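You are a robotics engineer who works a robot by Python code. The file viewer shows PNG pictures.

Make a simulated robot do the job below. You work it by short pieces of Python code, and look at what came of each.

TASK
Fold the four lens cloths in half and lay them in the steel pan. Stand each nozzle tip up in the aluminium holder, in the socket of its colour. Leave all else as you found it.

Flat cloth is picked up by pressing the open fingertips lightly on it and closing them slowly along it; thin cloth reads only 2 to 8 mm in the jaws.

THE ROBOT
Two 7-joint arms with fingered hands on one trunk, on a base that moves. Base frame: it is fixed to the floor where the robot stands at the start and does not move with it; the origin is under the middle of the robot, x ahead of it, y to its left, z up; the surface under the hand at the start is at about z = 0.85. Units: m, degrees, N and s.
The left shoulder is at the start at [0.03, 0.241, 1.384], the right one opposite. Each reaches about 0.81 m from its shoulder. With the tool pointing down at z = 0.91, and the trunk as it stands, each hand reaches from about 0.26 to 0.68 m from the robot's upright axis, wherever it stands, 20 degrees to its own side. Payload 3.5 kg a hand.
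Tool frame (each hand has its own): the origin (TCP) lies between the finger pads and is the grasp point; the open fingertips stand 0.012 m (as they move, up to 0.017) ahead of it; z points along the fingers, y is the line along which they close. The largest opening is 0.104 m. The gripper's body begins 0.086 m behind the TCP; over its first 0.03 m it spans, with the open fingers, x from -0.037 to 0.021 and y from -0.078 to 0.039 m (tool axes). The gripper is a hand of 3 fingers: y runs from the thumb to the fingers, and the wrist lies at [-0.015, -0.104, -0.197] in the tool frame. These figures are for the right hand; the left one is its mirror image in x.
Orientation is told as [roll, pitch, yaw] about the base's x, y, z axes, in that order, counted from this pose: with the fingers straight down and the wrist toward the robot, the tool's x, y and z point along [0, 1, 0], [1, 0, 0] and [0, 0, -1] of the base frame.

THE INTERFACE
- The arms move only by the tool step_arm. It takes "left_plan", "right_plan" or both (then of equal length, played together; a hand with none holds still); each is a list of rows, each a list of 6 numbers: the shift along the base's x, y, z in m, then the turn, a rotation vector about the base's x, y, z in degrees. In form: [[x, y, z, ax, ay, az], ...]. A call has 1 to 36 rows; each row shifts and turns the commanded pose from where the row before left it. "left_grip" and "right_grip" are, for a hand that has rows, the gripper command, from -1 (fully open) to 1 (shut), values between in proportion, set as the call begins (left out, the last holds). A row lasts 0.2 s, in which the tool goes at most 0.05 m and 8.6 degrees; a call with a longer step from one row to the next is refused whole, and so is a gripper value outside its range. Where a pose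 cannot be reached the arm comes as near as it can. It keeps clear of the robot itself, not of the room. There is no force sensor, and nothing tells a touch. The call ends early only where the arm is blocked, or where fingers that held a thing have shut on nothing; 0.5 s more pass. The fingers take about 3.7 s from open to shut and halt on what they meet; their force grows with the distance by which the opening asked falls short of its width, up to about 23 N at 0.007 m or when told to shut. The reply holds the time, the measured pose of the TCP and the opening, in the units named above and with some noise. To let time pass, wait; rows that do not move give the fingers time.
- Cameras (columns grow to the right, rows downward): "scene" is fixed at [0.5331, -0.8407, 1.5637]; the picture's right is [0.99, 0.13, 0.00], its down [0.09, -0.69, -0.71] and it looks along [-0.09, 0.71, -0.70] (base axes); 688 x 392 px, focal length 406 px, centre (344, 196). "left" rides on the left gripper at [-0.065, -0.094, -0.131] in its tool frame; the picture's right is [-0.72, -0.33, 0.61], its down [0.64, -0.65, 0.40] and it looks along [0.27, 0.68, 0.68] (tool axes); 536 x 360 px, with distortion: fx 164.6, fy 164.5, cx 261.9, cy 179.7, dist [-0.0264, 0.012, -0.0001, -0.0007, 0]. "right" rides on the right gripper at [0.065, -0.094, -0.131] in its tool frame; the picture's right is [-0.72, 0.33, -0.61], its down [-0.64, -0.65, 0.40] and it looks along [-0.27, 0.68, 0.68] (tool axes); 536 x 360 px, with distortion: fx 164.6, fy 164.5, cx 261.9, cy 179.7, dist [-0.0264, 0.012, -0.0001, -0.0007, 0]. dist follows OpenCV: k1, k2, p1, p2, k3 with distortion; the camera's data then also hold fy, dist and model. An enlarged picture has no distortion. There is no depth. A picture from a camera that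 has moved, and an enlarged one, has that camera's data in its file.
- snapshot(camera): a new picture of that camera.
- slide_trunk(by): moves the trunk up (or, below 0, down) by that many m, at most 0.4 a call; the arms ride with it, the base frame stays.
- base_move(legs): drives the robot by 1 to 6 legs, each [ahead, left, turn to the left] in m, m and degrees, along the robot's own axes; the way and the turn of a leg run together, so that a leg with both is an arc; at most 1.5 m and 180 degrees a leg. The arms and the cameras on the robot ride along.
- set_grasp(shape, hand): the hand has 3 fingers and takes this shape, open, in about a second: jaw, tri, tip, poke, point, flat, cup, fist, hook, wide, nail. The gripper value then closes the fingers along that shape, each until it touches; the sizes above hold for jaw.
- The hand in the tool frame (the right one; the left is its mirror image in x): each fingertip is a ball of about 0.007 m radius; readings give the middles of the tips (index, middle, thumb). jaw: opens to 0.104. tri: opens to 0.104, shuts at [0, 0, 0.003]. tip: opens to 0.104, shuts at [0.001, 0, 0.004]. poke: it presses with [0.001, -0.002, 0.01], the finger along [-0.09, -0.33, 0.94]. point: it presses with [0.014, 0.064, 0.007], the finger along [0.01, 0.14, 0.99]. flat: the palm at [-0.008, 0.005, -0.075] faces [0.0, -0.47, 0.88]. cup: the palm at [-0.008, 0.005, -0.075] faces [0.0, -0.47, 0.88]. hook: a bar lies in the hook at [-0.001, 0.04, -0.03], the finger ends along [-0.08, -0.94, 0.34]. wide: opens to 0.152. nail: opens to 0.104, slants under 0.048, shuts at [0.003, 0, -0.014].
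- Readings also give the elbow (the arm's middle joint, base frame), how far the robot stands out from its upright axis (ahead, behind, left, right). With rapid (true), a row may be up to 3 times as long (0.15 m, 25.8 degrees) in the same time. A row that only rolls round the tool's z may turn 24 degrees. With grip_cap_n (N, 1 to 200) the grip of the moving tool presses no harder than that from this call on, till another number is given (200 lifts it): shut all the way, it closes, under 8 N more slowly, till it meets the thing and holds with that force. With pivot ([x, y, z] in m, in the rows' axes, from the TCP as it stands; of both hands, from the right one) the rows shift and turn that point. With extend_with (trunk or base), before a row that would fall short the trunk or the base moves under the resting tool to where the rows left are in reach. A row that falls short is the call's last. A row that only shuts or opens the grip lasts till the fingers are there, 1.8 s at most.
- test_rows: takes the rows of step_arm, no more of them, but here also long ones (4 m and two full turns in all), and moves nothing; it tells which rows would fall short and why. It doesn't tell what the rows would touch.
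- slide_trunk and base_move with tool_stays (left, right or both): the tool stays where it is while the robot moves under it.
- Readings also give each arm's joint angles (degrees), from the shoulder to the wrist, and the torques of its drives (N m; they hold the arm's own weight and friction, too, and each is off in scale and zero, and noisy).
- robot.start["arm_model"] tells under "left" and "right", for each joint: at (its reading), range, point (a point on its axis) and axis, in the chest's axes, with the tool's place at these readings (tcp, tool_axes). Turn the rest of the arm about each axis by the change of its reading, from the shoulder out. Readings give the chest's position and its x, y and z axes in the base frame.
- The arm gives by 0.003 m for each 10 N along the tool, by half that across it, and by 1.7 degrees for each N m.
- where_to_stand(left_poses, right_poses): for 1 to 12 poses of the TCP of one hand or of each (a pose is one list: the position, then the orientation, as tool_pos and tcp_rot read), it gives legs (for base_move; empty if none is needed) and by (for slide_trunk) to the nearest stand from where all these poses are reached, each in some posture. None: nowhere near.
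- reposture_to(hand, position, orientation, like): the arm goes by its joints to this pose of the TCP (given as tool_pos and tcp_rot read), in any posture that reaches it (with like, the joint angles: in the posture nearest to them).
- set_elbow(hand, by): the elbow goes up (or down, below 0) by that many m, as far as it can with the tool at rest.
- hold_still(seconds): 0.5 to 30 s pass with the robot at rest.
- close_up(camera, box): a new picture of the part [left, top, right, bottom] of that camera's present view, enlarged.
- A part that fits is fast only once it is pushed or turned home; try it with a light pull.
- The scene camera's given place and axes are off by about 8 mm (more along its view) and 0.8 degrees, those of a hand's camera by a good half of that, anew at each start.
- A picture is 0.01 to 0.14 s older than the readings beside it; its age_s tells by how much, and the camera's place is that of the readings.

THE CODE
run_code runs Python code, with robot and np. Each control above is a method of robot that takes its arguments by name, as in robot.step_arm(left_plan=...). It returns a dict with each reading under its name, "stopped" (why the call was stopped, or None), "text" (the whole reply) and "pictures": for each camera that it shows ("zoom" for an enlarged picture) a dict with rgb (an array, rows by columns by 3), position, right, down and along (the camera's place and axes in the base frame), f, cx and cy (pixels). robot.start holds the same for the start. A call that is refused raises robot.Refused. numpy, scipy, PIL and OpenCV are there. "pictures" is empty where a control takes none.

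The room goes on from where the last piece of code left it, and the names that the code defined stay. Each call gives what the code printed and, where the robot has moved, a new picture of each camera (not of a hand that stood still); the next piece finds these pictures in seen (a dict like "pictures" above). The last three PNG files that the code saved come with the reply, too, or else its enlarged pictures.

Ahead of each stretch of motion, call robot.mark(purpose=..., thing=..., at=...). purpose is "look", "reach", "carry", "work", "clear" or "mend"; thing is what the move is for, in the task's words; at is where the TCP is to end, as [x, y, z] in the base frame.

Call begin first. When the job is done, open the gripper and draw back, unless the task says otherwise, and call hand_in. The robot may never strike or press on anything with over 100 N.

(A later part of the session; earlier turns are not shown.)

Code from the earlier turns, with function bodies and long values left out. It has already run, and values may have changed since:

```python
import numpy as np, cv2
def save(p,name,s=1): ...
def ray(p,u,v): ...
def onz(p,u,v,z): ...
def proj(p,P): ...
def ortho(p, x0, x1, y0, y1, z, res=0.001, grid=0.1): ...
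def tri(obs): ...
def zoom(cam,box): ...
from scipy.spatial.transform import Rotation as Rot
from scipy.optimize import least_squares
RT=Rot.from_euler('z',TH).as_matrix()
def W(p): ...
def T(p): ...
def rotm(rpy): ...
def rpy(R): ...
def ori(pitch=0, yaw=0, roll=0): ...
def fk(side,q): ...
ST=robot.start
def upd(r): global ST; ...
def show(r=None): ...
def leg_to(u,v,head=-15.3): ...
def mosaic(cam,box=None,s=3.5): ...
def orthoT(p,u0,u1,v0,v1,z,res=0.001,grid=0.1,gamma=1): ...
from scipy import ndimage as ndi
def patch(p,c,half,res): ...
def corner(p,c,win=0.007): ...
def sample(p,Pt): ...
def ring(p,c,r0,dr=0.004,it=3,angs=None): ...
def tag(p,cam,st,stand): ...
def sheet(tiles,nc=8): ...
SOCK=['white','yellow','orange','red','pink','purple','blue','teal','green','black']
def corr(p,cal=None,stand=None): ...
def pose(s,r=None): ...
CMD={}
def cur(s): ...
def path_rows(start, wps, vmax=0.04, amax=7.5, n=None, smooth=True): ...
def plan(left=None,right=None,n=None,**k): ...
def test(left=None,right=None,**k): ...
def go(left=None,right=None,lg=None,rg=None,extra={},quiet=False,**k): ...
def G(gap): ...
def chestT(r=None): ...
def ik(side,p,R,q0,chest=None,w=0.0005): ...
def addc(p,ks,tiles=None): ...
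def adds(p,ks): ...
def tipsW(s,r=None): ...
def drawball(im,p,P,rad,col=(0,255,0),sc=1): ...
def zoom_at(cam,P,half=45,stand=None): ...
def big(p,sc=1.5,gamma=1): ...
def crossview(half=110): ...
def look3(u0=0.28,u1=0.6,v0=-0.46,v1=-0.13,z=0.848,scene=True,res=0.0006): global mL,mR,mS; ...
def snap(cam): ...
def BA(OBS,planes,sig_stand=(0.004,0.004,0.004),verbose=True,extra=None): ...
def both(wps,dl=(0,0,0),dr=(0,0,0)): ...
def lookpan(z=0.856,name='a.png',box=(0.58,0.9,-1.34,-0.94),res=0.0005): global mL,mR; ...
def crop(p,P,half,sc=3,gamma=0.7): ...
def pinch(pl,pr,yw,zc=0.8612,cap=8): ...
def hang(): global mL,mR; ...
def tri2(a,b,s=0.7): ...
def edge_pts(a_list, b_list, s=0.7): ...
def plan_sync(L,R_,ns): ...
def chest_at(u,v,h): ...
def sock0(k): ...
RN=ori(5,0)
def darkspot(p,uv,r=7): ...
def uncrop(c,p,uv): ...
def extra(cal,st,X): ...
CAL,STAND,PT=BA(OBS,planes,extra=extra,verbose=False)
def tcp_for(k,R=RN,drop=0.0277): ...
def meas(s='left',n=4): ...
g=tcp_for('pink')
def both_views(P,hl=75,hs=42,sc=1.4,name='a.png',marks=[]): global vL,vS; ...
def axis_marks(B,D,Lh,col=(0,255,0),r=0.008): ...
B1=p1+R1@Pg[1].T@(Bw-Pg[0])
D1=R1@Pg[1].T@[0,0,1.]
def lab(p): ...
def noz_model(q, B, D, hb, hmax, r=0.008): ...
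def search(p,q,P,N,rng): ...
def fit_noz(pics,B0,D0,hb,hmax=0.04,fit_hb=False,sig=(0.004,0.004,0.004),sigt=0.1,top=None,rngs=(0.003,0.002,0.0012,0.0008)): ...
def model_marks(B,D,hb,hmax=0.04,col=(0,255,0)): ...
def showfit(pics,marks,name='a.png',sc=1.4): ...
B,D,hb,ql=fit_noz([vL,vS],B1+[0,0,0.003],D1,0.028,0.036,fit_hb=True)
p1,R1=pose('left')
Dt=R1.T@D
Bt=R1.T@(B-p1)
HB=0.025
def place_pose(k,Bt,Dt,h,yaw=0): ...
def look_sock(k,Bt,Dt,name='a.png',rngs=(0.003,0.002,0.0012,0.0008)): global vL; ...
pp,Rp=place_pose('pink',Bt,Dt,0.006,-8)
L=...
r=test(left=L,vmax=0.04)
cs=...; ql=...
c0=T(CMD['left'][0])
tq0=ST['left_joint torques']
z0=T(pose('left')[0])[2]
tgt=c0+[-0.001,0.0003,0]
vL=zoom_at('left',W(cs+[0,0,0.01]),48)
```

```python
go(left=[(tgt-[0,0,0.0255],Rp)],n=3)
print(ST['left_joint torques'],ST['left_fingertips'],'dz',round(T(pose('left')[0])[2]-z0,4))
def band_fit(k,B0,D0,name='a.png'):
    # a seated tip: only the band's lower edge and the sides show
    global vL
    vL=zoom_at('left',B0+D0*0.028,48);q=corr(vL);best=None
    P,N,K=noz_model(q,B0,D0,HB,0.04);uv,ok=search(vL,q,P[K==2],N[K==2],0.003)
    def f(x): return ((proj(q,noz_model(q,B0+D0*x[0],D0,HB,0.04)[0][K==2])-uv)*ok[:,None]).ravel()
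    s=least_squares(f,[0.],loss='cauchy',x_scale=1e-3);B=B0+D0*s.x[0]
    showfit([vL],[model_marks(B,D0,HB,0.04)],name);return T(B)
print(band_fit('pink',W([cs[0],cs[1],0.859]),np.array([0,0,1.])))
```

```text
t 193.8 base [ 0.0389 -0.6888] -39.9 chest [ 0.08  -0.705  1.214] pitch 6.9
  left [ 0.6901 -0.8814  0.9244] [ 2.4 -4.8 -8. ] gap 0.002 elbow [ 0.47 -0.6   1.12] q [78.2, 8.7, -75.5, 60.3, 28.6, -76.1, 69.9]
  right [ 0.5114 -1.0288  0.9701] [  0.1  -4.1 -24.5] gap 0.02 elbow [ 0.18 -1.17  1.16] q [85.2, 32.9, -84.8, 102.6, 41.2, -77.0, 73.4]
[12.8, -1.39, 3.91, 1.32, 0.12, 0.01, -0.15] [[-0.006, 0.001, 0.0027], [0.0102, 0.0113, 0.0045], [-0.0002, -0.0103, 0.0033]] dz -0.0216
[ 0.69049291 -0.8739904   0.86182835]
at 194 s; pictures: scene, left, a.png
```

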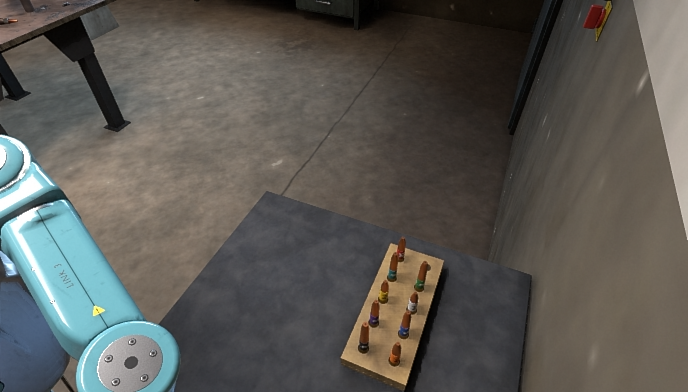

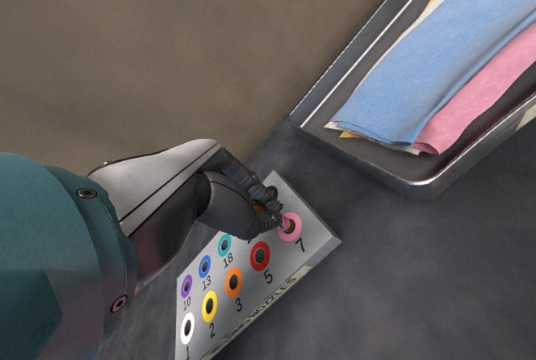

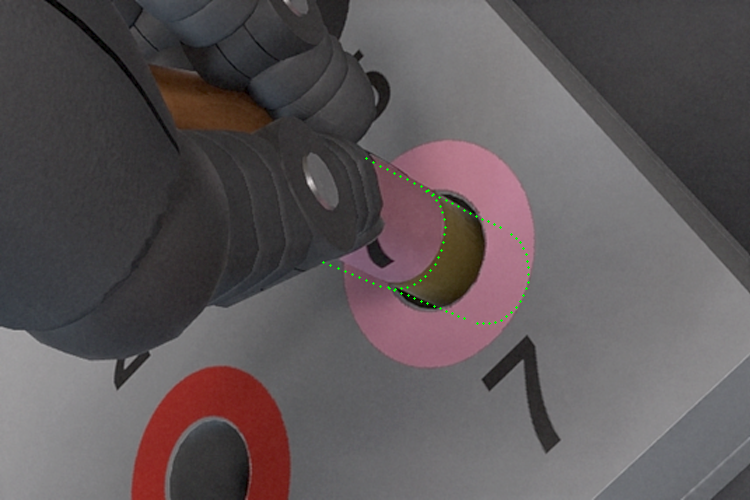

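```python
def release(k,tgt_seat,Rp,gap=0.028):
    robot.mark(purpose='clear',thing=k+' nozzle tip',at=list(W(tgt_seat+[0,0,0.05])))
    go(left=[(tgt_seat,Rp)],n=4,lg=G(gap),quiet=True)
def reach_next(k,frm,Rp,zup,gap=0.028,stop=0.0):
    g=tcp_for(k);zc=0.992
    L=[([frm[0],frm[1],zup],Rp),([frm[0]-0.003,frm[1]+0.03,max(zc,zup+0.012)],Rp),([g[0],g[1]-0.05,zc+0.003],RN),([g[0],g[1]-0.006,zc-0.008],RN),(g+[0,0,0.036],RN),(g+[0,0,stop],RN)]
    return g,L
NT=np.array([0.0012,0.0007,0.0037])
seat=tgt-[0,0,0.022]
release('pink',seat,Rp)
print(ST['left_fingertips'],ST['left_finger_gap'])
g,L=reach_next('red',seat,Rp,0.968)
# leave and arrive slowly, travel briskly
def timed_rows(wps,speeds,amax=7.5):
    st=cur('left');Ps=[st[0]]+[W(w[0]) for w in wps];Rs=[st[1]]+[w[1] for w in wps]
    from scipy.spatial.transform import Slerp
    dt=[max(np.linalg.norm(Ps[i+1]-Ps[i])/speeds[i],np.degrees(Rot.from_matrix(Rs[i+1]@Rs[i].T).magnitude())/amax,1e-6) for i in range(len(wps))]
    s=np.concatenate([[0],np.cumsum(dt)]);n=int(np.ceil(s[-1]));t=np.linspace(0,s[-1],n+1)
    P=np.stack([np.interp(t,s,np.array(Ps)[:,k]) for k in range(3)],1);R=Slerp(s,Rot.from_matrix(Rs))(np.clip(t,0,s[-1]))
    return [list(map(float,P[i+1]-P[i]))+list(map(float,np.degrees((R[i+1]*R[i].inv()).as_rotvec()))) for i in range(n)],(Ps[-1],Rs[-1])
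def run(wps,speeds,grip=None,**k):
    rows,end=timed_rows(wps,speeds);t=robot.test_rows(left_plan=rows)
    if 'every row is in reach' not in t['text']: print(t['text']);raise RuntimeError('out of reach')
    if grip is not None: k['left_grip']=grip
    r=upd(robot.step_arm(left_plan=rows,**k));CMD['left']=end;p=pose('left')[0]
    print(len(rows),'rows t',r['time_s'],'at',T(p).round(4),'off mm',(T(p-end[0])*1000).round(1),'gap',r['left_finger_gap'],'elbow',T(r['left_elbow']).round(2),'q',np.round(r['left_joint angles']))
    if r['stopped']: CMD.pop('left');raise RuntimeError(r['stopped'])
    return r
robot.mark(purpose='reach',thing='red nozzle tip',at=list(W(g)))
run(L,[0.018,0.03,0.047,0.03,0.02,0.014])
both_views(g-[0,0,0.005],hs=55)
```

```text
[[-0.0062, 0.0211, 0.0038], [0.0105, 0.0214, 0.0039], [0.0003, -0.0219, 0.0024]] 0.0293
23 rows t 201.5 at [ 0.647  -0.1567  0.9218] off mm [ 0.3 -0.7  0.2] gap 0.0293 elbow [ 0.28 -0.2   1.23] q [ 74. 105. -97.  76. 118. -22. -20.]
at 202 s; pictures: scene, left, a.png
```

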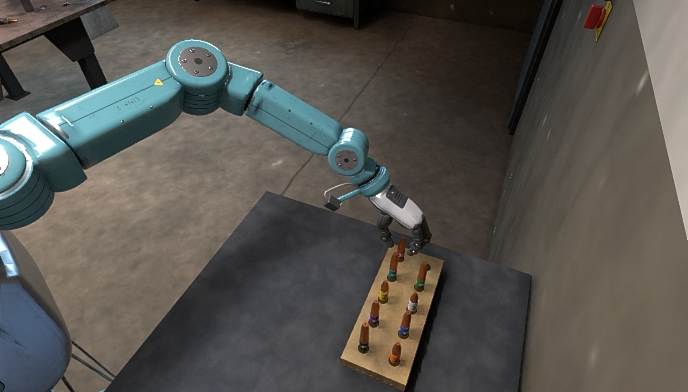

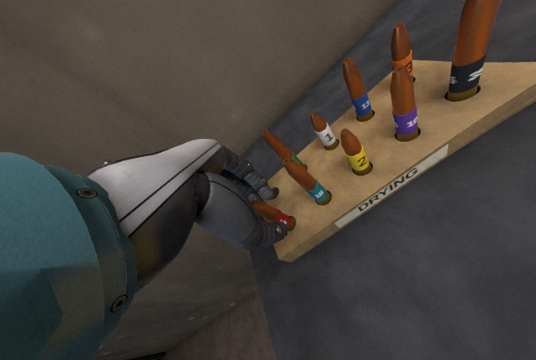

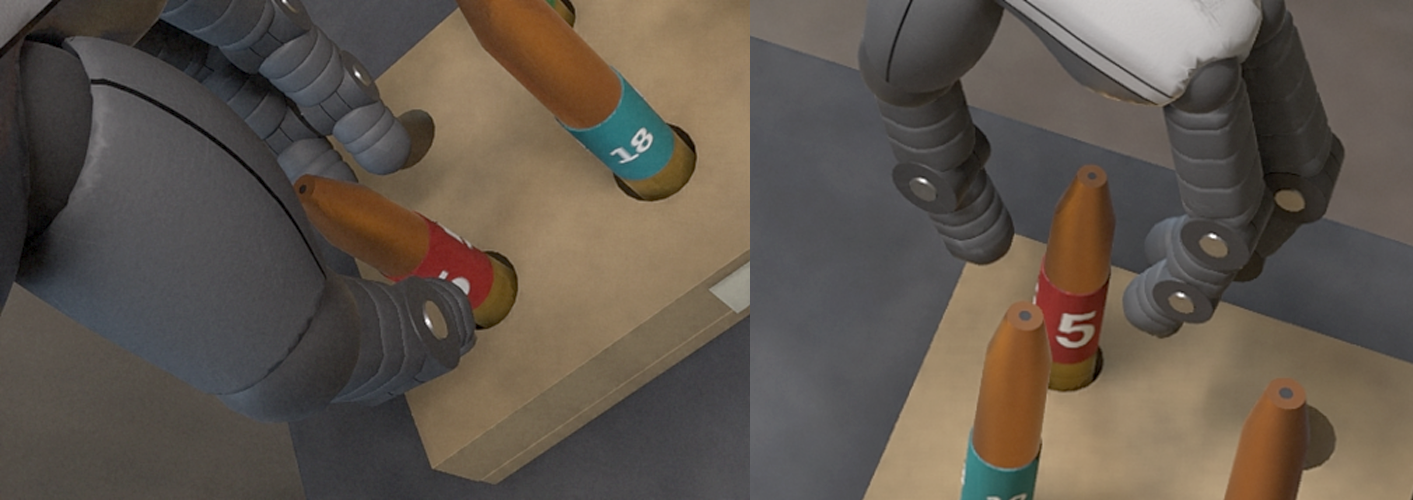

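```python
def top_seen(k,p=None):
    t=PT['top_'+k];p=p or zoom_at('left',W(t),45);q=corr(p);uv=darkspot(p,proj(q,W(t)),9)
    return T(onz(q,uv[0],uv[1],t[2]))
def in_tool(k):
    ts=top_seen(k);p1,R1=pose('left');n=R1.T@(W(ts-[0,0,0.0277])-p1)
    print(k,'top seen off mm',((ts-PT['top_'+k])*1000).round(1),'in tool',(n*1000).round(1));return n,ts
def grasp_lift(k,g,gap=0.008,cap=12,corrv=0):
    global Bt,Dt,vL,vS
    top=PT['top_'+k];Bw=W([top[0],top[1],0.862]);g=g+[0,corrv,0]
    run([(g+[0,0,1e-5],RN)],[0.000004],grip=G(gap),grip_cap_n=cap) if False else go(left=[(g,RN)],n=4,lg=G(gap),extra=dict(grip_cap_n=cap),quiet=True)
    print('closed',ST['left_finger_gap'],ST['left_fingertips']);Pg=pose('left')
    robot.mark(purpose='carry',thing=k+' nozzle tip',at=list(W(PT['s_'+k]+[0,0,g[2]-0.878])))
    run([(g+[0,0,0.042],RN)],[0.0141]);print('lifted',ST['left_fingertips'])
    p1,R1=pose('left');B1=p1+R1@Pg[1].T@(Bw-Pg[0]);D1=R1@Pg[1].T@[0,0,1.]
    vL=zoom_at('left',B1+[0,0,0.015],55);vS=zoom_at('scene',B1+[0,0,0.035],45);vS['stand']=None
    B,D,_,ql=fit_noz([vL,vS],B1,D1,HB,0.034,sig=(0.003,0.003,0.001))
    Dt=R1.T@D;Bt=R1.T@(B-p1)
    print('moved mm',(T(B-B1)*1000).round(1),'tilt',np.degrees(T(D)[:2]).round(1),'q',round(ql,2),'at tips',((Bt+Dt*(0.003-Bt[2])/Dt[2])*1000).round(1))
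    showfit([vL,vS],[model_marks(B,D,HB,0.034)]);return g,ql
n,ts=in_tool('red')
g,ql=grasp_lift('red',g,corrv=float(np.clip(n[0]-0.0012,-0.002,0.002)))
```

```text
red top seen off mm [-0.6 -0.4  0. ] in tool [ 1.5 -0.2  3.8]
closed 0.0088 [[-0.0061, 0.009, 0.0035], [0.0099, 0.0117, 0.0044], [0.0002, -0.0119, 0.0027]]
3 rows t 204.7 at [ 0.6463 -0.1561  0.9638] off mm [-0.4 -0.3  0.2] gap 0.0108 elbow [ 0.27 -0.2   1.24] q [ 72. 108. -88.  79. 113. -29. -15.]
lifted [[-0.0064, 0.0093, 0.0022], [0.0113, 0.0118, 0.0042], [0.0002, -0.012, 0.0018]]
moved mm [ 0.7  0.2 -0.7] tilt [-0.5  1.2] q 0.82 at tips [3.6 0.8 3. ]
at 205 s; pictures: scene, left, a.png
```

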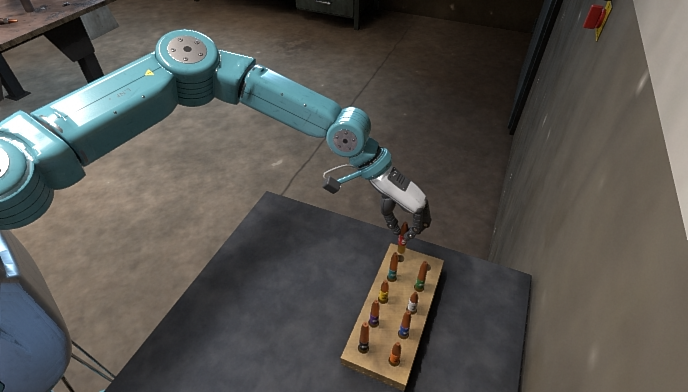

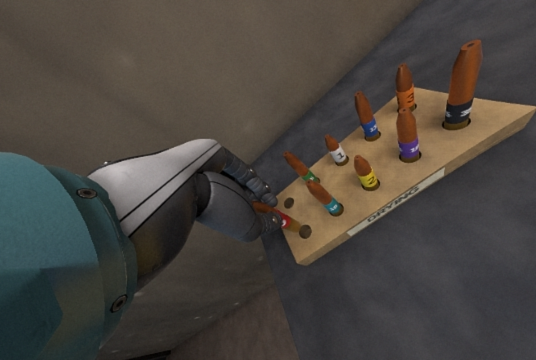

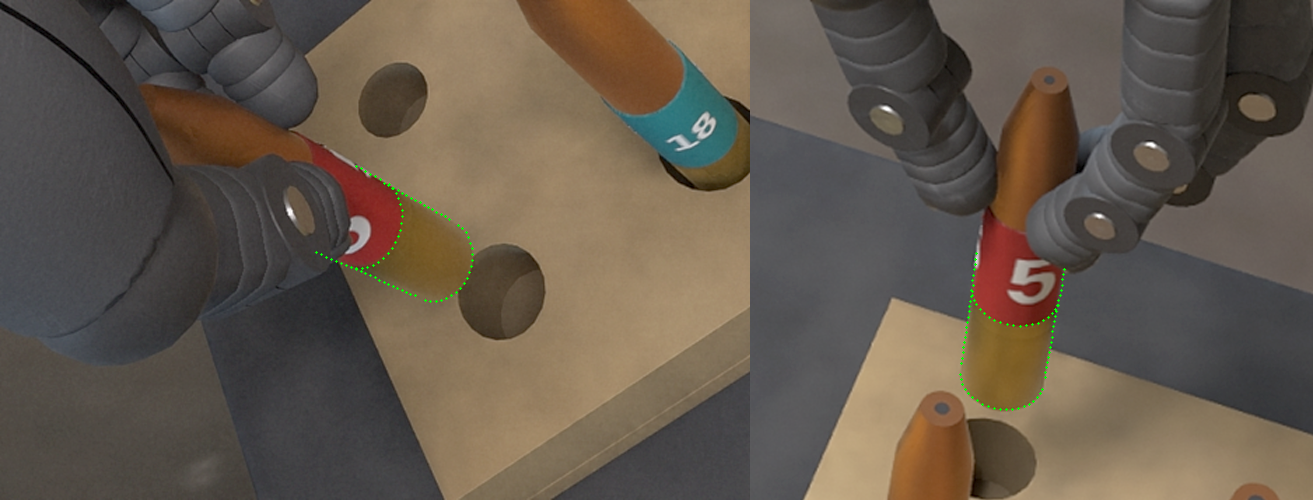

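```python
STANDING={k:PT['top_'+k].copy() for k in SOCK}
STANDING['pink']=np.array([*PT['s_pink'][:2],PT['top_pink'][2]])
def clearance(rows,start,Bt=None,skip=None,gap=0.012):
    p,R=start;worst=(9,None)
    hand=[(0,-gap/2-0.007,0.003,0.008),(0,-gap/2-0.015,-0.012,0.011),(0,-gap/2-0.023,-0.03,0.011),(0.0,-0.048,-0.06,0.016),(-0.006,gap/2+0.007,0.004,0.008),(0.011,gap/2+0.007,0.004,0.008),(-0.008,gap/2+0.018,-0.005,0.009),(0.013,gap/2+0.022,-0.004,0.009),(-0.012,gap/2+0.026,-0.024,0.01),(0.016,gap/2+0.033,-0.022,0.01)]
    if Bt is not None: hand+=[(*(Bt*f),0.008) for f in(0.95,0.75,0.5,0.25)]
    H=np.array(hand)
    for i,r in enumerate(rows):
        for f in range(8):
            p=p+np.array(r[:3])/8;R=Rot.from_rotvec(np.radians(r[3:])/8).as_matrix()@R;X=T(H[:,:3]@R.T+p)
            for k,t in STANDING.items():
                if k==skip: continue
                dz=np.clip(X[:,2]-(t[2]-0.004),0,None);rr=np.interp(t[2]-X[:,2],[0,0.015],[0.004,0.008])
                d=np.sqrt((X[:,0]-t[0])**2+(X[:,1]-t[1])**2+dz**2)-H[:,3]-rr
                if d.min()<worst[0]: worst=(float(d.min()),(k,i,int(d.argmin())))
    return worst
def carry(k,g,yaw):
    global pp,Rp
    pp,Rp=place_pose(k,Bt,Dt,0.0065,yaw);off=g[2]-0.862;p0=T(cur('left')[0])
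    best=None
    for zb in(0.935,0.955,0.965,0.975):
      for zd in(0.90,0.925,0.955,0.975):
        L=[([p0[0],p0[1],max(p0[2]+0.002,zb+off-0.012)],RN),([p0[0],p0[1]-0.035,zb+off+0.004],RN),([(p0[0]+pp[0])/2,-0.50,max(zb,zd)+off+0.004],ori(5,yaw/3)),([pp[0],pp[1]+0.04,zd+off+0.008],Rp),([pp[0],pp[1]+0.002,zd+off-0.008],Rp),(pp,Rp)]
        sp=[0.025,0.035,0.046,0.044,0.028,0.018]
        rows,_=timed_rows(L,sp);c=clearance(rows,cur('left'),Bt,k)
        if c[0]>0.008 and (best is None or zb+zd<best[0]): best=(zb+zd,L,sp,c,zb,zd)
    print('clearance',best[3],best[4:]);run(best[1],best[2]);print(ST['left_fingertips'])
    return look_sock(k,Bt,Dt,name='b.png')
Bn,Dn,cs,ql,qq=carry('red',g,-6)
```

```text
clearance (0.01203615530785868, ('black', 7, 10)) (0.975, 0.9)
19 rows t 208.9 at [ 0.6892 -0.8226  0.9442] off mm [-0.1 -1.1 -0.4] gap 0.0081 elbow [ 0.48 -0.54  1.1 ] q [ 73.  20. -67.  78.  26. -84.  69.]
[[-0.0064, 0.011, 0.0046], [0.0113, 0.0118, 0.0042], [0.0002, -0.0122, 0.0032]]
red B [ 0.6906 -0.8204  0.8839] moved [-0.  -1.6  0. ] tilt [3.8 5.9] q 0.27 | socket [ 0.6903 -0.818   0.8778] [-0.4 -0.1  0. ] 0.018 1.0 | err mm [-0.3  2.4 -6.1]
at 209 s; pictures: scene, left, b.png
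```

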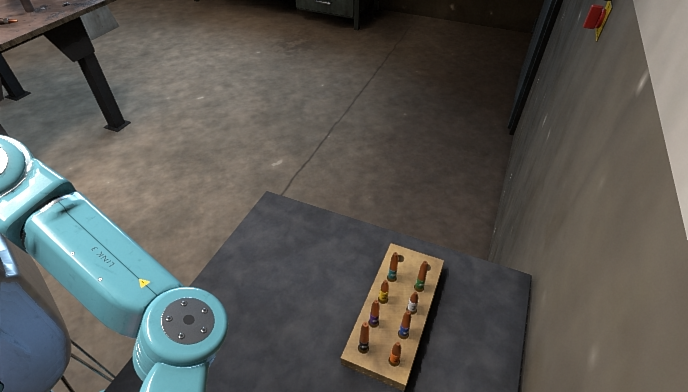

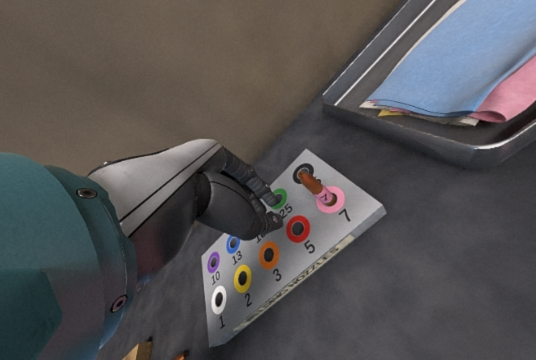

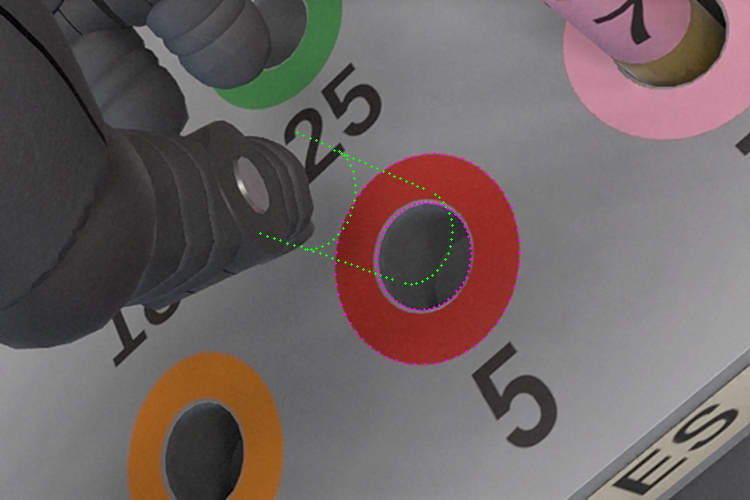

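```python
mL9=mosaic('left',[60,200,400,360],3.5);mL9['stand']=0;mS9=mosaic('scene',[100,200,560,392],3);mS9['stand']=None
save(orthoT(corr(mL9),0.4,0.9,-0.95,-0.25,0.858,0.0006,0.05,0.7),'a.png');save(mS9,'b.png',0.9)
```

```text
at 209 s; pictures: a.png, b.png
```

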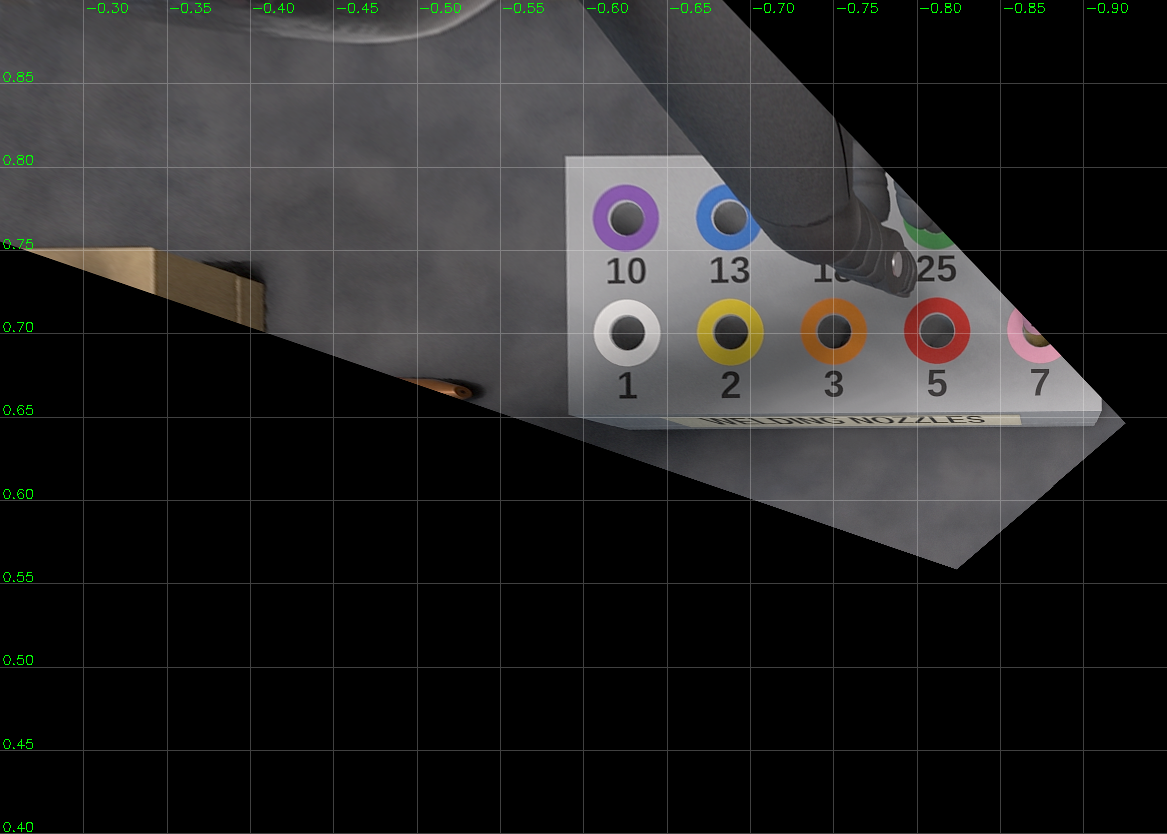

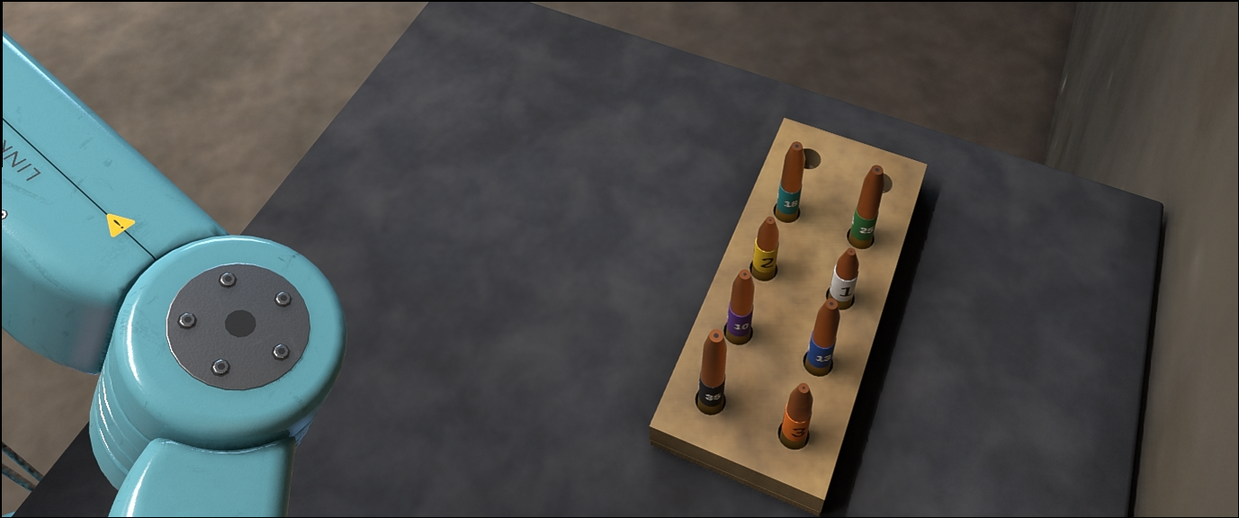

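```python
STANDING.pop('red')
RG=ori(0,0,20)
robot.mark(purpose='mend',thing='red nozzle tip',at=list(W([0.666,-0.505,0.862])))
run([([0.688,-0.79,0.955],Rp),([0.672,-0.60,0.945],ori(1,0,14)),([0.666,-0.512,0.915],RG)],[0.03,0.04,0.03],grip=G(0.036),grip_cap_n=200)
mL10=mosaic('left',[200,120,420,360],4.5);mL10['stand']=0
im=orthoT(corr(mL10),0.6,0.74,-0.57,-0.38,0.858,0.0002,0.01,0.7);save(im,'a.png');save(mL10,'b.png',0.8)
mS10=mosaic('scene',[330,225,460,392],6);mS10['stand']=None
for k in STANDING:
    if k!='pink': q=corr(mS10);u0=proj(q,W(PT['top_'+k]));print(k,((T(onz(q,*darkspot(mS10,u0,7),PT['top_'+k][2]))-PT['top_'+k])*1000).round(1)[:2],end=' ')
```

```text
9 rows t 211.2 at [ 0.6655 -0.5125  0.9148] off mm [-0.5 -0.5 -0.2] gap 0.034 elbow [ 0.43 -0.32  1.13] q [ 62.  63. -66. 109.  32. -89.  62.]
white [-0.   0.1] yellow [-0.1 -0. ] orange [0. 0.] purple [-0.1  0. ] blue [-0.1 -0. ] teal [0.1 0.1] green [0.  0.1] black [-0.  0.]
at 211 s; pictures: scene, left, a.png, b.png
```

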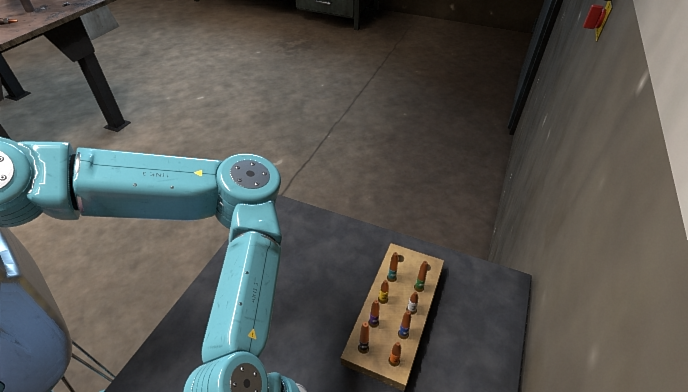

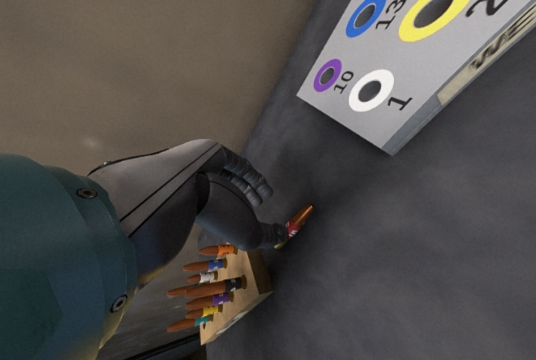

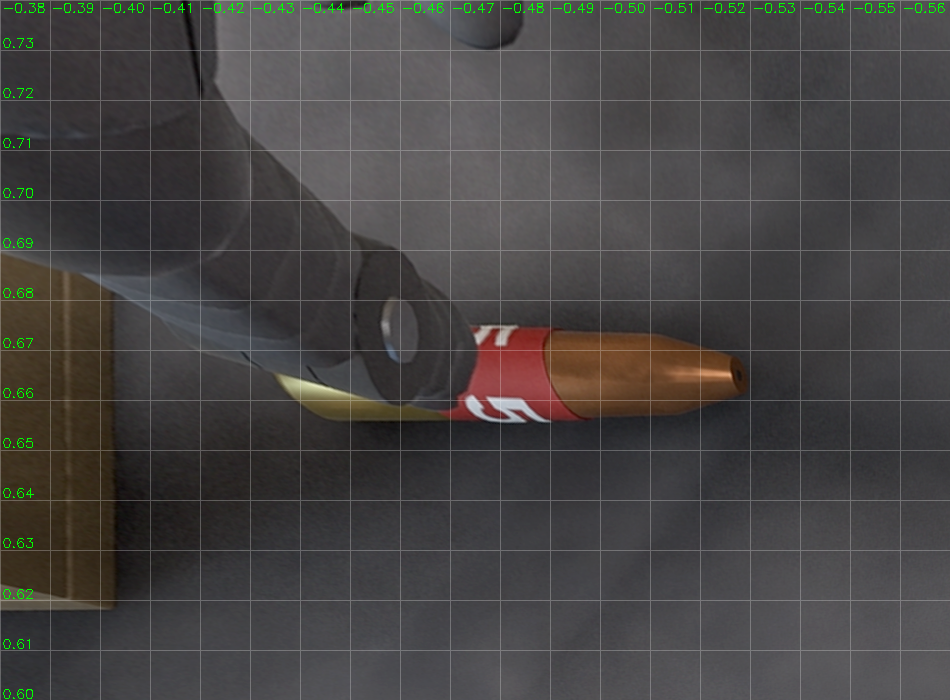

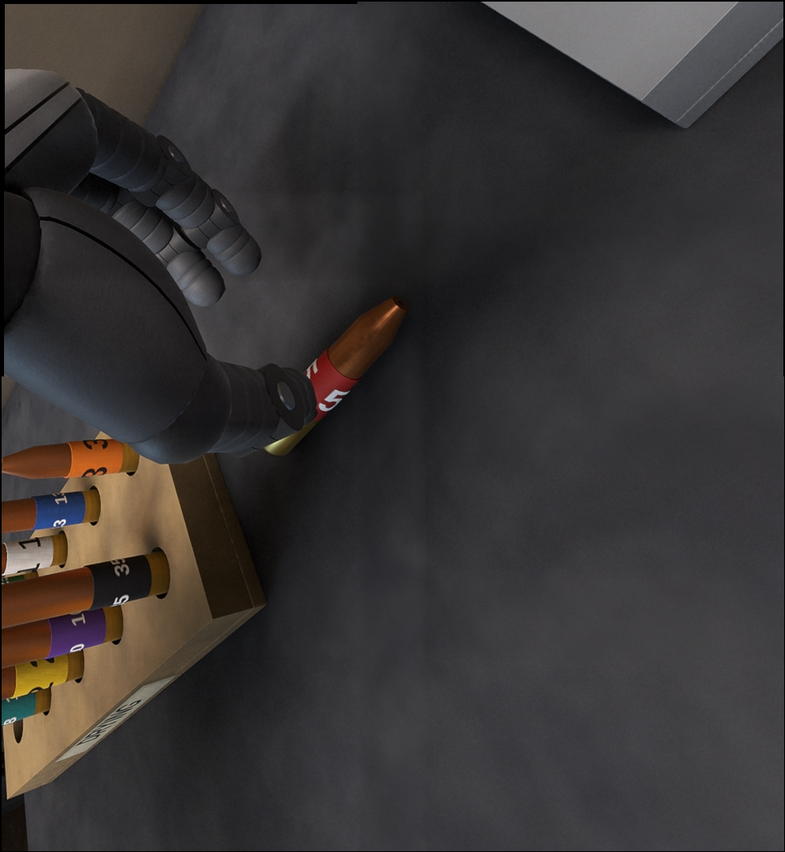

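```python
import inspect
both_views(np.array([0.6653,-0.49,0.858]),hl=90,hs=50)
p=snap('left');save(big(p,2,0.8),'b.png')
p=snap('scene');save(big(p,2,0.9),'c.png')
print(T(tipsW('left')).round(4), ST['left_joint angles'])
```

```text
[[ 0.691  -0.5168  0.9088]
 [ 0.6905 -0.5009  0.9145]
 [ 0.6399 -0.5106  0.9123]] [61.9, 63.0, -66.5, 109.0, 31.7, -89.1, 62.4]
at 211 s; pictures: a.png, b.png, c.png
```

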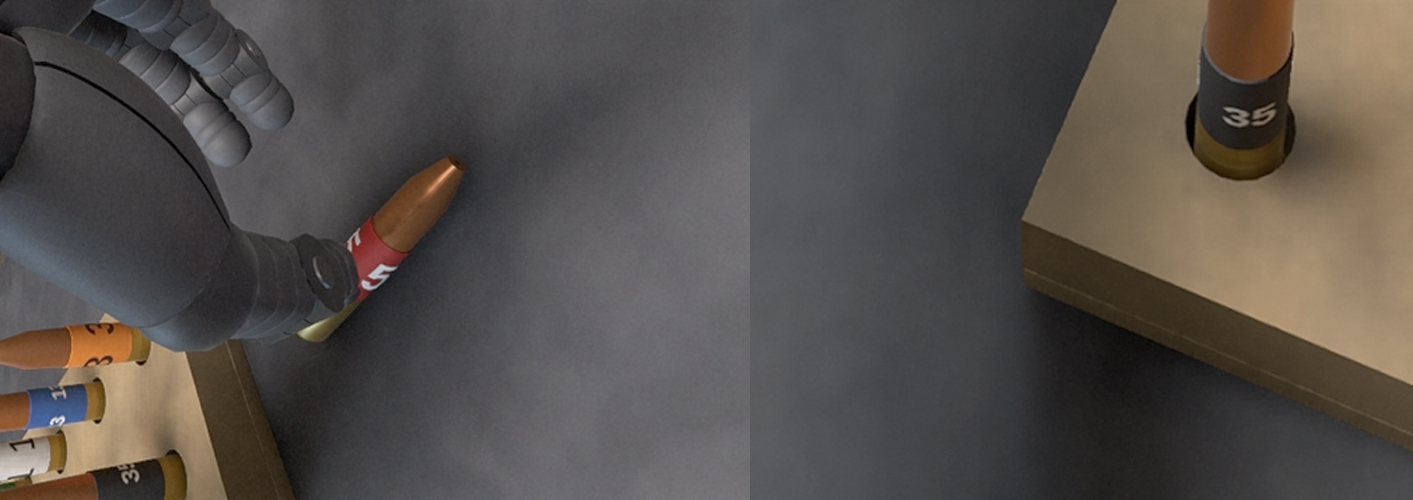

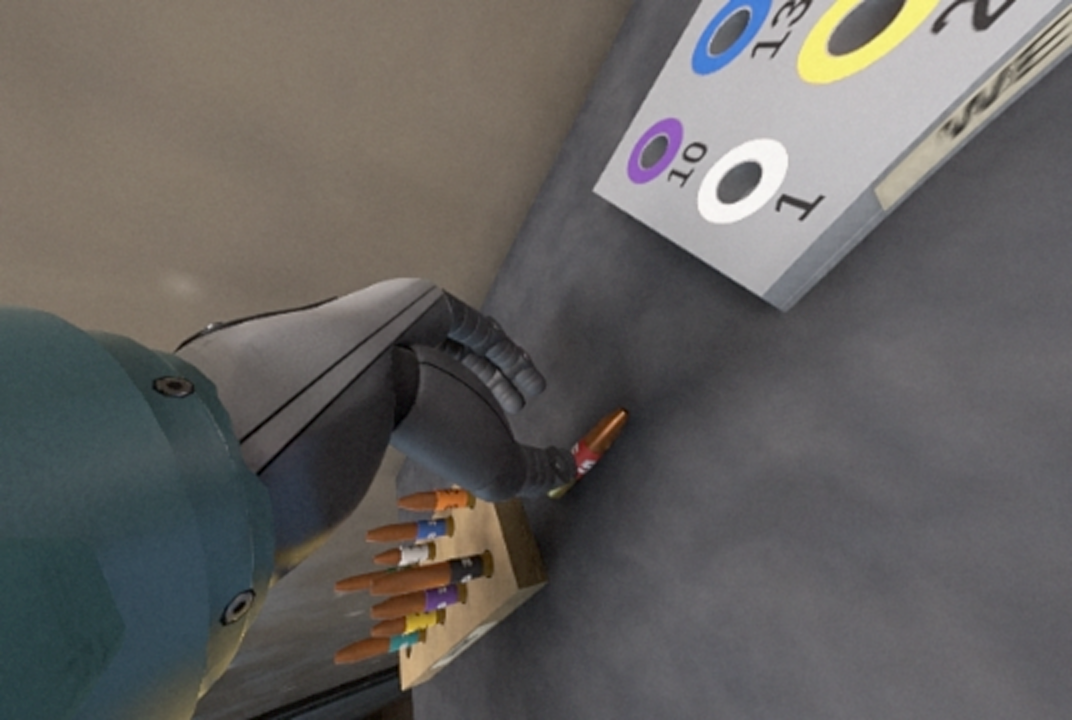

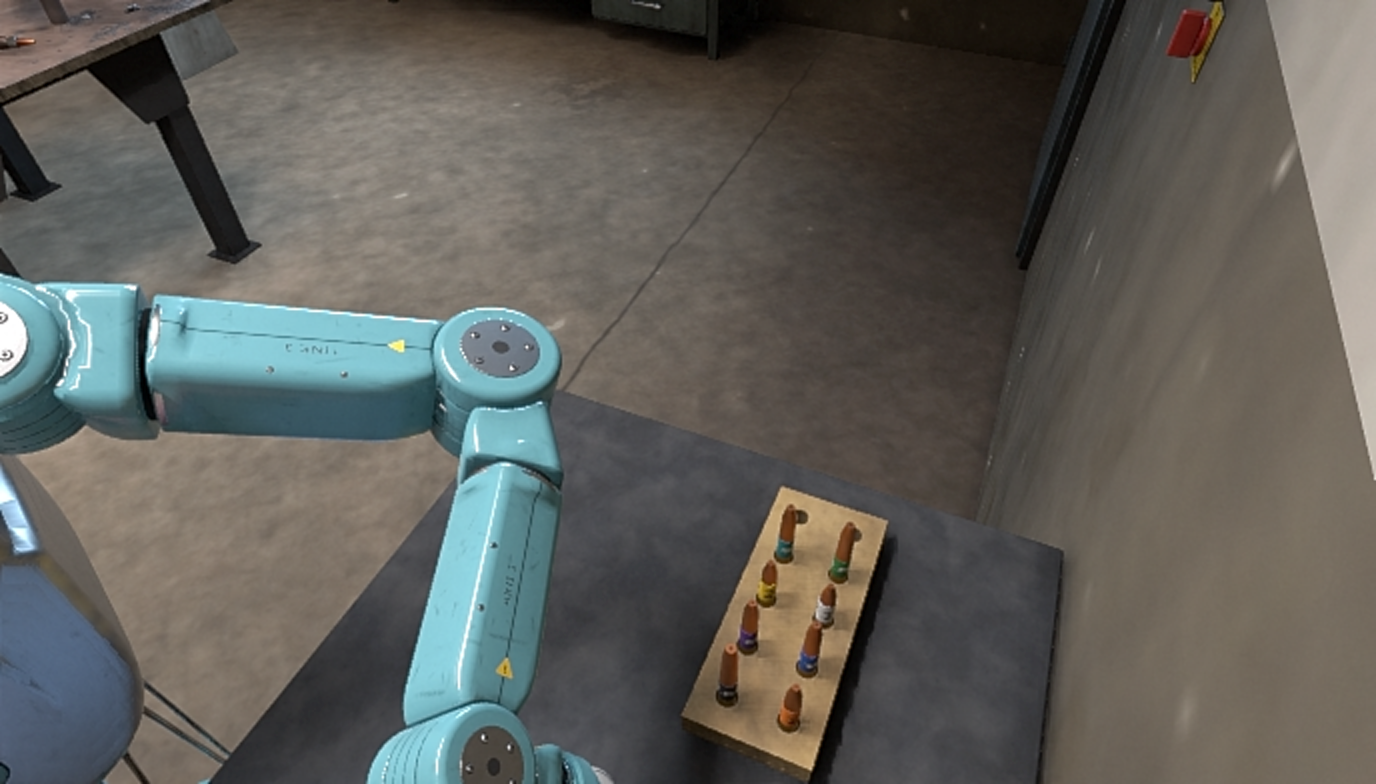

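```python
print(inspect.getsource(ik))
vL=zoom_at('left',W([0.6653,-0.49,0.858]),50)
B0=W([0.6653,-0.444,0.858]);D0=RT@np.array([0,-1.,0])
def lying(q,x):
    u0,u1=x;a=np.array([u0,-0.444,0.858]);b=np.array([u1,-0.514,0.858]);B=W(a);D=W(b)-B;D/=np.linalg.norm(D)
    P,N,K=noz_model(q,B,D,HB,0.066);return P[K==0],N[K==0]
q=corr(vL);x=np.array([0.6653,0.6653])
def mk(im,q,sc):
    for u in (proj(q,lying(q,x)[0])+.5)*sc-.5: cv2.circle(im,(int(round(u[0])),int(round(u[1]))),2,(0,255,0),-1)
    for vv in(-0.528,-0.513,-0.491,-0.444):
        u=(proj(q,W([0.6653,vv,0.858]))+.5)*sc-.5;cv2.circle(im,(int(round(u[0])),int(round(u[1]))),3,(0,255,255),-1)
showfit([vL],[mk],sc=2)
q0=np.array(ST['left_joint angles'])
for roll in(-70,-76):
  for psi in(-20,0,20,40):
    for z in(0.975,0.924):
        print(roll,psi,z,ik('left',W([0.6907,-0.8179,z]),ori(0,psi,roll),q0))
print([ (j['range']) for j in robot.start['arm_model']['left']['joints']] if 'joints' in robot.start['arm_model']['left'] else robot.start['arm_model']['left'])
```

```text
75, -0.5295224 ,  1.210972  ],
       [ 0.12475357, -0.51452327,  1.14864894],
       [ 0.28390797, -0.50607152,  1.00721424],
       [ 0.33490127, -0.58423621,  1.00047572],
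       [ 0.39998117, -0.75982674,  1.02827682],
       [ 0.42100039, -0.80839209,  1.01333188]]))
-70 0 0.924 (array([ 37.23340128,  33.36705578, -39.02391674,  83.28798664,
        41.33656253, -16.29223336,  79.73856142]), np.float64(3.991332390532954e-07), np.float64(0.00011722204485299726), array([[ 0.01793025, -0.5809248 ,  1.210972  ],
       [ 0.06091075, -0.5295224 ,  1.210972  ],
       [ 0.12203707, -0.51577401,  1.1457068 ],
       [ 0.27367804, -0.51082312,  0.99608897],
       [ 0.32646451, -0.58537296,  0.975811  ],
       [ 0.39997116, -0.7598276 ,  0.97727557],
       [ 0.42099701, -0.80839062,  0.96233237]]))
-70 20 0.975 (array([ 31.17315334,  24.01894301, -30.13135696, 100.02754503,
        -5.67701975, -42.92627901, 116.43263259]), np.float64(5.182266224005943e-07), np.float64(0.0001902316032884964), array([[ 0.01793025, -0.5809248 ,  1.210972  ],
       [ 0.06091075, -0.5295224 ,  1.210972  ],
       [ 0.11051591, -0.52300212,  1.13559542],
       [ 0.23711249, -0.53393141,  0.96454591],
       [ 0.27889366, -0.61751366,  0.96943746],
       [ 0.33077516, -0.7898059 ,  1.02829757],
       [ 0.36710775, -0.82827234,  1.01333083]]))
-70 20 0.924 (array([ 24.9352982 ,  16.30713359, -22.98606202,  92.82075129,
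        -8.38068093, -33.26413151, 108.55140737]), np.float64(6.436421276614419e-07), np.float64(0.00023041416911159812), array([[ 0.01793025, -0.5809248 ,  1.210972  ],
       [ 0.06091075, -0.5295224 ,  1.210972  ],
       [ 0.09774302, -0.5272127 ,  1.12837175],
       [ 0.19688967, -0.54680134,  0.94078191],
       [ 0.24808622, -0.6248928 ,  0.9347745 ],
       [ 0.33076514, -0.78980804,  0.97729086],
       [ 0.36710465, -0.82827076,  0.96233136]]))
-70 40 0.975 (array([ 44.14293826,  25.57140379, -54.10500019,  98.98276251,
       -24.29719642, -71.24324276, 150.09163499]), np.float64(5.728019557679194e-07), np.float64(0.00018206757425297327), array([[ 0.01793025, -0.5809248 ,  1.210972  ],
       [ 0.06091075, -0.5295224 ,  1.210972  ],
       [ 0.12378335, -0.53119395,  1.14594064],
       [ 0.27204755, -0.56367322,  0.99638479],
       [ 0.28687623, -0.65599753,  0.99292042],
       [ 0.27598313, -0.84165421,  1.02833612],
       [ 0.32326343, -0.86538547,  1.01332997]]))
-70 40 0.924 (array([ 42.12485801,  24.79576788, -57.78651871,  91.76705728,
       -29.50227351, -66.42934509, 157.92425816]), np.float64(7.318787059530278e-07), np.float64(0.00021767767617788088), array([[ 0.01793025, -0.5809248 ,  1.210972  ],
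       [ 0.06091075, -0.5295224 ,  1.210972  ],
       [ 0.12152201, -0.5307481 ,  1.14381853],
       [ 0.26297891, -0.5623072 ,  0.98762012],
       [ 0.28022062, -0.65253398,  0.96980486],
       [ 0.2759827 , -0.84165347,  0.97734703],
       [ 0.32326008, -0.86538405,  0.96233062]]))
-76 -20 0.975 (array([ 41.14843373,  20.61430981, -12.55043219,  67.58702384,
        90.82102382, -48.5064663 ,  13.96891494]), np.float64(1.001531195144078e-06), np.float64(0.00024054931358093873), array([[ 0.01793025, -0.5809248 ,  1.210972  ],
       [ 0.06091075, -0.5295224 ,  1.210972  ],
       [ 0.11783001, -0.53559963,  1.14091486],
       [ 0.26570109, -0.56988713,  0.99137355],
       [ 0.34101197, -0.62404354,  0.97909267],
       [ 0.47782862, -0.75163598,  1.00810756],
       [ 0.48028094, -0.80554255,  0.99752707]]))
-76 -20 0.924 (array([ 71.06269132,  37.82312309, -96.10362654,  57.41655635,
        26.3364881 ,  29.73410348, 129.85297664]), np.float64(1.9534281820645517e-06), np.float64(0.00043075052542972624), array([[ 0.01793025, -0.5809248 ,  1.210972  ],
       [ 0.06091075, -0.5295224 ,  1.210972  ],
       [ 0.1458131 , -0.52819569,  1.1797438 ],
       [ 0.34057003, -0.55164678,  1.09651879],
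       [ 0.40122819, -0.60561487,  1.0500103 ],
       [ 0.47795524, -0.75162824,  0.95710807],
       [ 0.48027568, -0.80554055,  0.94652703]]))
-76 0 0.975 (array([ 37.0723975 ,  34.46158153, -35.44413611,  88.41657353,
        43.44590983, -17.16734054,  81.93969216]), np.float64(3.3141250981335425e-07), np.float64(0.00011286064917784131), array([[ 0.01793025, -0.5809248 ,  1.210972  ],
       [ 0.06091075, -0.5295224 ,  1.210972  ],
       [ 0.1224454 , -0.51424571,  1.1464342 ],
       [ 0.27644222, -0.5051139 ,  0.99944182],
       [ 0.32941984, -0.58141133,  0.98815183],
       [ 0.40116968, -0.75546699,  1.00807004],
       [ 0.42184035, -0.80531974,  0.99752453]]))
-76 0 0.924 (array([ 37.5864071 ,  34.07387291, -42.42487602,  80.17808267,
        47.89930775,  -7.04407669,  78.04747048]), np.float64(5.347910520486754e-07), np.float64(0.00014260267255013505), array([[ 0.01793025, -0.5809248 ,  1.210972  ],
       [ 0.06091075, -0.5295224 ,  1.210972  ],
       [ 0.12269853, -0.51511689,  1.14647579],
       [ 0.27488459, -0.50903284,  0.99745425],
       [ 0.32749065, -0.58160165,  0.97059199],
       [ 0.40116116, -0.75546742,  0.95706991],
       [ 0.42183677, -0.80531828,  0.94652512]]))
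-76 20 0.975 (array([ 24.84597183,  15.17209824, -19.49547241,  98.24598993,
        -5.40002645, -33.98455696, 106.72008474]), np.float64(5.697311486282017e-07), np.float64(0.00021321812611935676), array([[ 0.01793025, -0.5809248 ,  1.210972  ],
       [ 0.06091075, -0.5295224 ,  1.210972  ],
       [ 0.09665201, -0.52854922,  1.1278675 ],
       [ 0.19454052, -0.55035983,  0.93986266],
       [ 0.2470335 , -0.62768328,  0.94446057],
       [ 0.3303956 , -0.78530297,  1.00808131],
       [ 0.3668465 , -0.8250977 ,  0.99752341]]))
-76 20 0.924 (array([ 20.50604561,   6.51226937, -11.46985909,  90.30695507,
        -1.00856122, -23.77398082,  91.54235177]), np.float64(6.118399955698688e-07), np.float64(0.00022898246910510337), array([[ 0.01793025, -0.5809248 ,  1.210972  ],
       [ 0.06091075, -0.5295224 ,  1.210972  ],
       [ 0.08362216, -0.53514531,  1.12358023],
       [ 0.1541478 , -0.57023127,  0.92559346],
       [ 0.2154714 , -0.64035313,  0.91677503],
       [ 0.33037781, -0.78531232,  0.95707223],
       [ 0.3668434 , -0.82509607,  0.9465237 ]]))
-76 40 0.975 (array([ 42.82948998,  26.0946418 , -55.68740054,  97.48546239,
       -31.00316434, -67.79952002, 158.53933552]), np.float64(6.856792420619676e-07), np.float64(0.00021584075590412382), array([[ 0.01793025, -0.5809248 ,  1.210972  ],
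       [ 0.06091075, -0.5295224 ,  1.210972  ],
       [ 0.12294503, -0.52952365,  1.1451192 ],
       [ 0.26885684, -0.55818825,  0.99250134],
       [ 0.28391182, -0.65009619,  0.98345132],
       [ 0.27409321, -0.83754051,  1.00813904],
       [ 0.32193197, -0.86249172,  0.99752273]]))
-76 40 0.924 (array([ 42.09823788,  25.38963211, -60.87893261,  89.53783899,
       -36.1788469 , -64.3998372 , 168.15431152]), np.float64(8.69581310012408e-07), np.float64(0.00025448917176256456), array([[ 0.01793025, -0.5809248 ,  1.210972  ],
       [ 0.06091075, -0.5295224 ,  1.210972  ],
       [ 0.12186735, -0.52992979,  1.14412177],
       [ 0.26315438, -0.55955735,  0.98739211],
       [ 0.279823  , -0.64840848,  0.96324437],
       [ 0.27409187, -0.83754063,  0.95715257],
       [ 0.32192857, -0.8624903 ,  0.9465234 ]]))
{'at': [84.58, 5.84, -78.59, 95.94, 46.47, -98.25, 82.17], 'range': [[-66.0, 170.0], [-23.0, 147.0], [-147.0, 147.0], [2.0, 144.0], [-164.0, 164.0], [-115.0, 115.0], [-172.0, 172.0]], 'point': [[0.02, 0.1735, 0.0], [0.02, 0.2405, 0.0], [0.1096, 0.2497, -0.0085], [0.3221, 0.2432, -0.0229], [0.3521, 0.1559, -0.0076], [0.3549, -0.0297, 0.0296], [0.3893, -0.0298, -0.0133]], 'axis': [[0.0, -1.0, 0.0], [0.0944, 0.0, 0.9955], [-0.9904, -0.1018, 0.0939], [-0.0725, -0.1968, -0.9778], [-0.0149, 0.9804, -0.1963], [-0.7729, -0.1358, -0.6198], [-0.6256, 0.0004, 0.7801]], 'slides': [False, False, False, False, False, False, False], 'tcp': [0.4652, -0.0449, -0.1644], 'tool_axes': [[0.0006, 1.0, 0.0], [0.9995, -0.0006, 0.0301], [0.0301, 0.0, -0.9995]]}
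at 211 s; pictures: a.png
```

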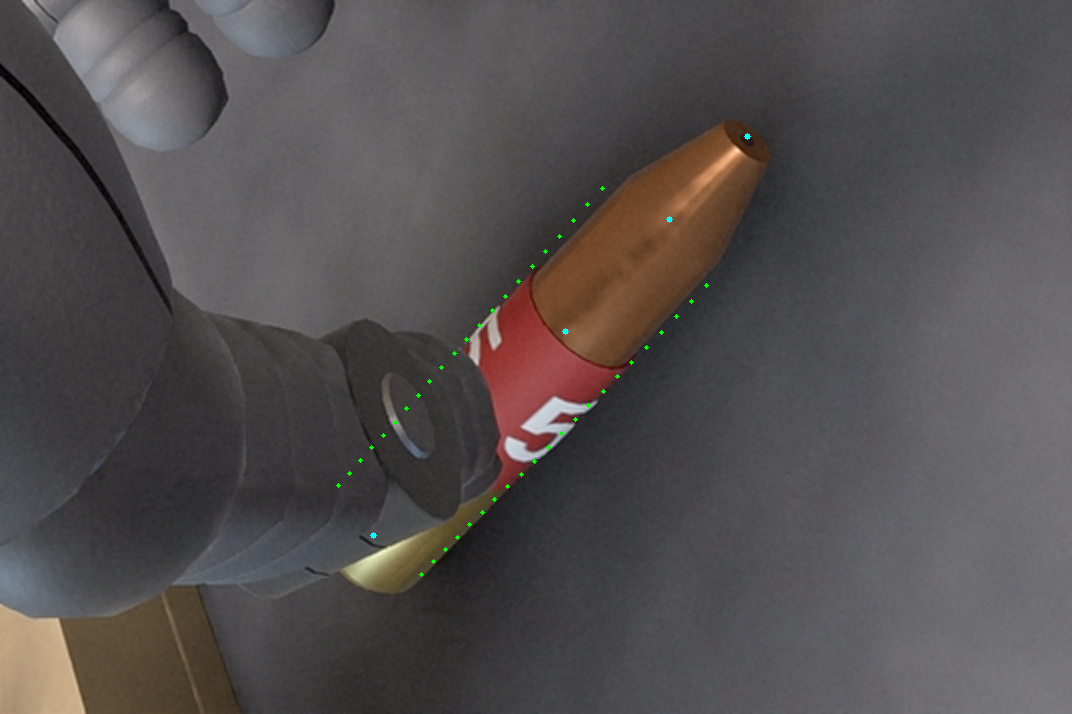

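```python
gR=np.array([0.6653,-0.5035,0.8632])
robot.mark(purpose='mend',thing='red nozzle tip',at=list(W(gR)))
run([(gR+[0,-0.002,0.012],RG),(gR,RG)],[0.02,0.008])
print(T(tipsW('left')).round(4),ST['left_joint torques'])
go(left=[(gR,RG)],n=5,lg=G(0.003),extra=dict(grip_cap_n=14),quiet=True)
print(ST['left_finger_gap'],ST['left_fingertips'],T(tipsW('left')).round(4),T(pose('left')[0]).round(4))
vL=zoom_at('left',W([0.6653,-0.50,0.858]),70);showfit([vL],[mk],sc=2)
```

```text
4 rows t 212.2 at [ 0.6659 -0.5046  0.8648] off mm [ 0.6 -1.1  1.6] gap 0.0344 elbow [ 0.43 -0.32  1.12] q [ 58.  62. -70. 105.  27. -82.  66.]
[[ 0.6915 -0.5088  0.8589]
 [ 0.6909 -0.4929  0.8646]
 [ 0.6404 -0.5027  0.8622]] [8.03, 3.44, 4.98, 1.7, -0.09, 0.05, -0.07]
0.0104 [[-0.0064, 0.0126, 0.0039], [0.0116, 0.0121, 0.0037], [0.0002, -0.0101, 0.0034]] [[ 0.6793 -0.5094  0.8593]
 [ 0.6788 -0.4925  0.8656]
 [ 0.6566 -0.5033  0.8619]] [ 0.6667 -0.5047  0.8651]
at 215 s; pictures: scene, left, a.png
```

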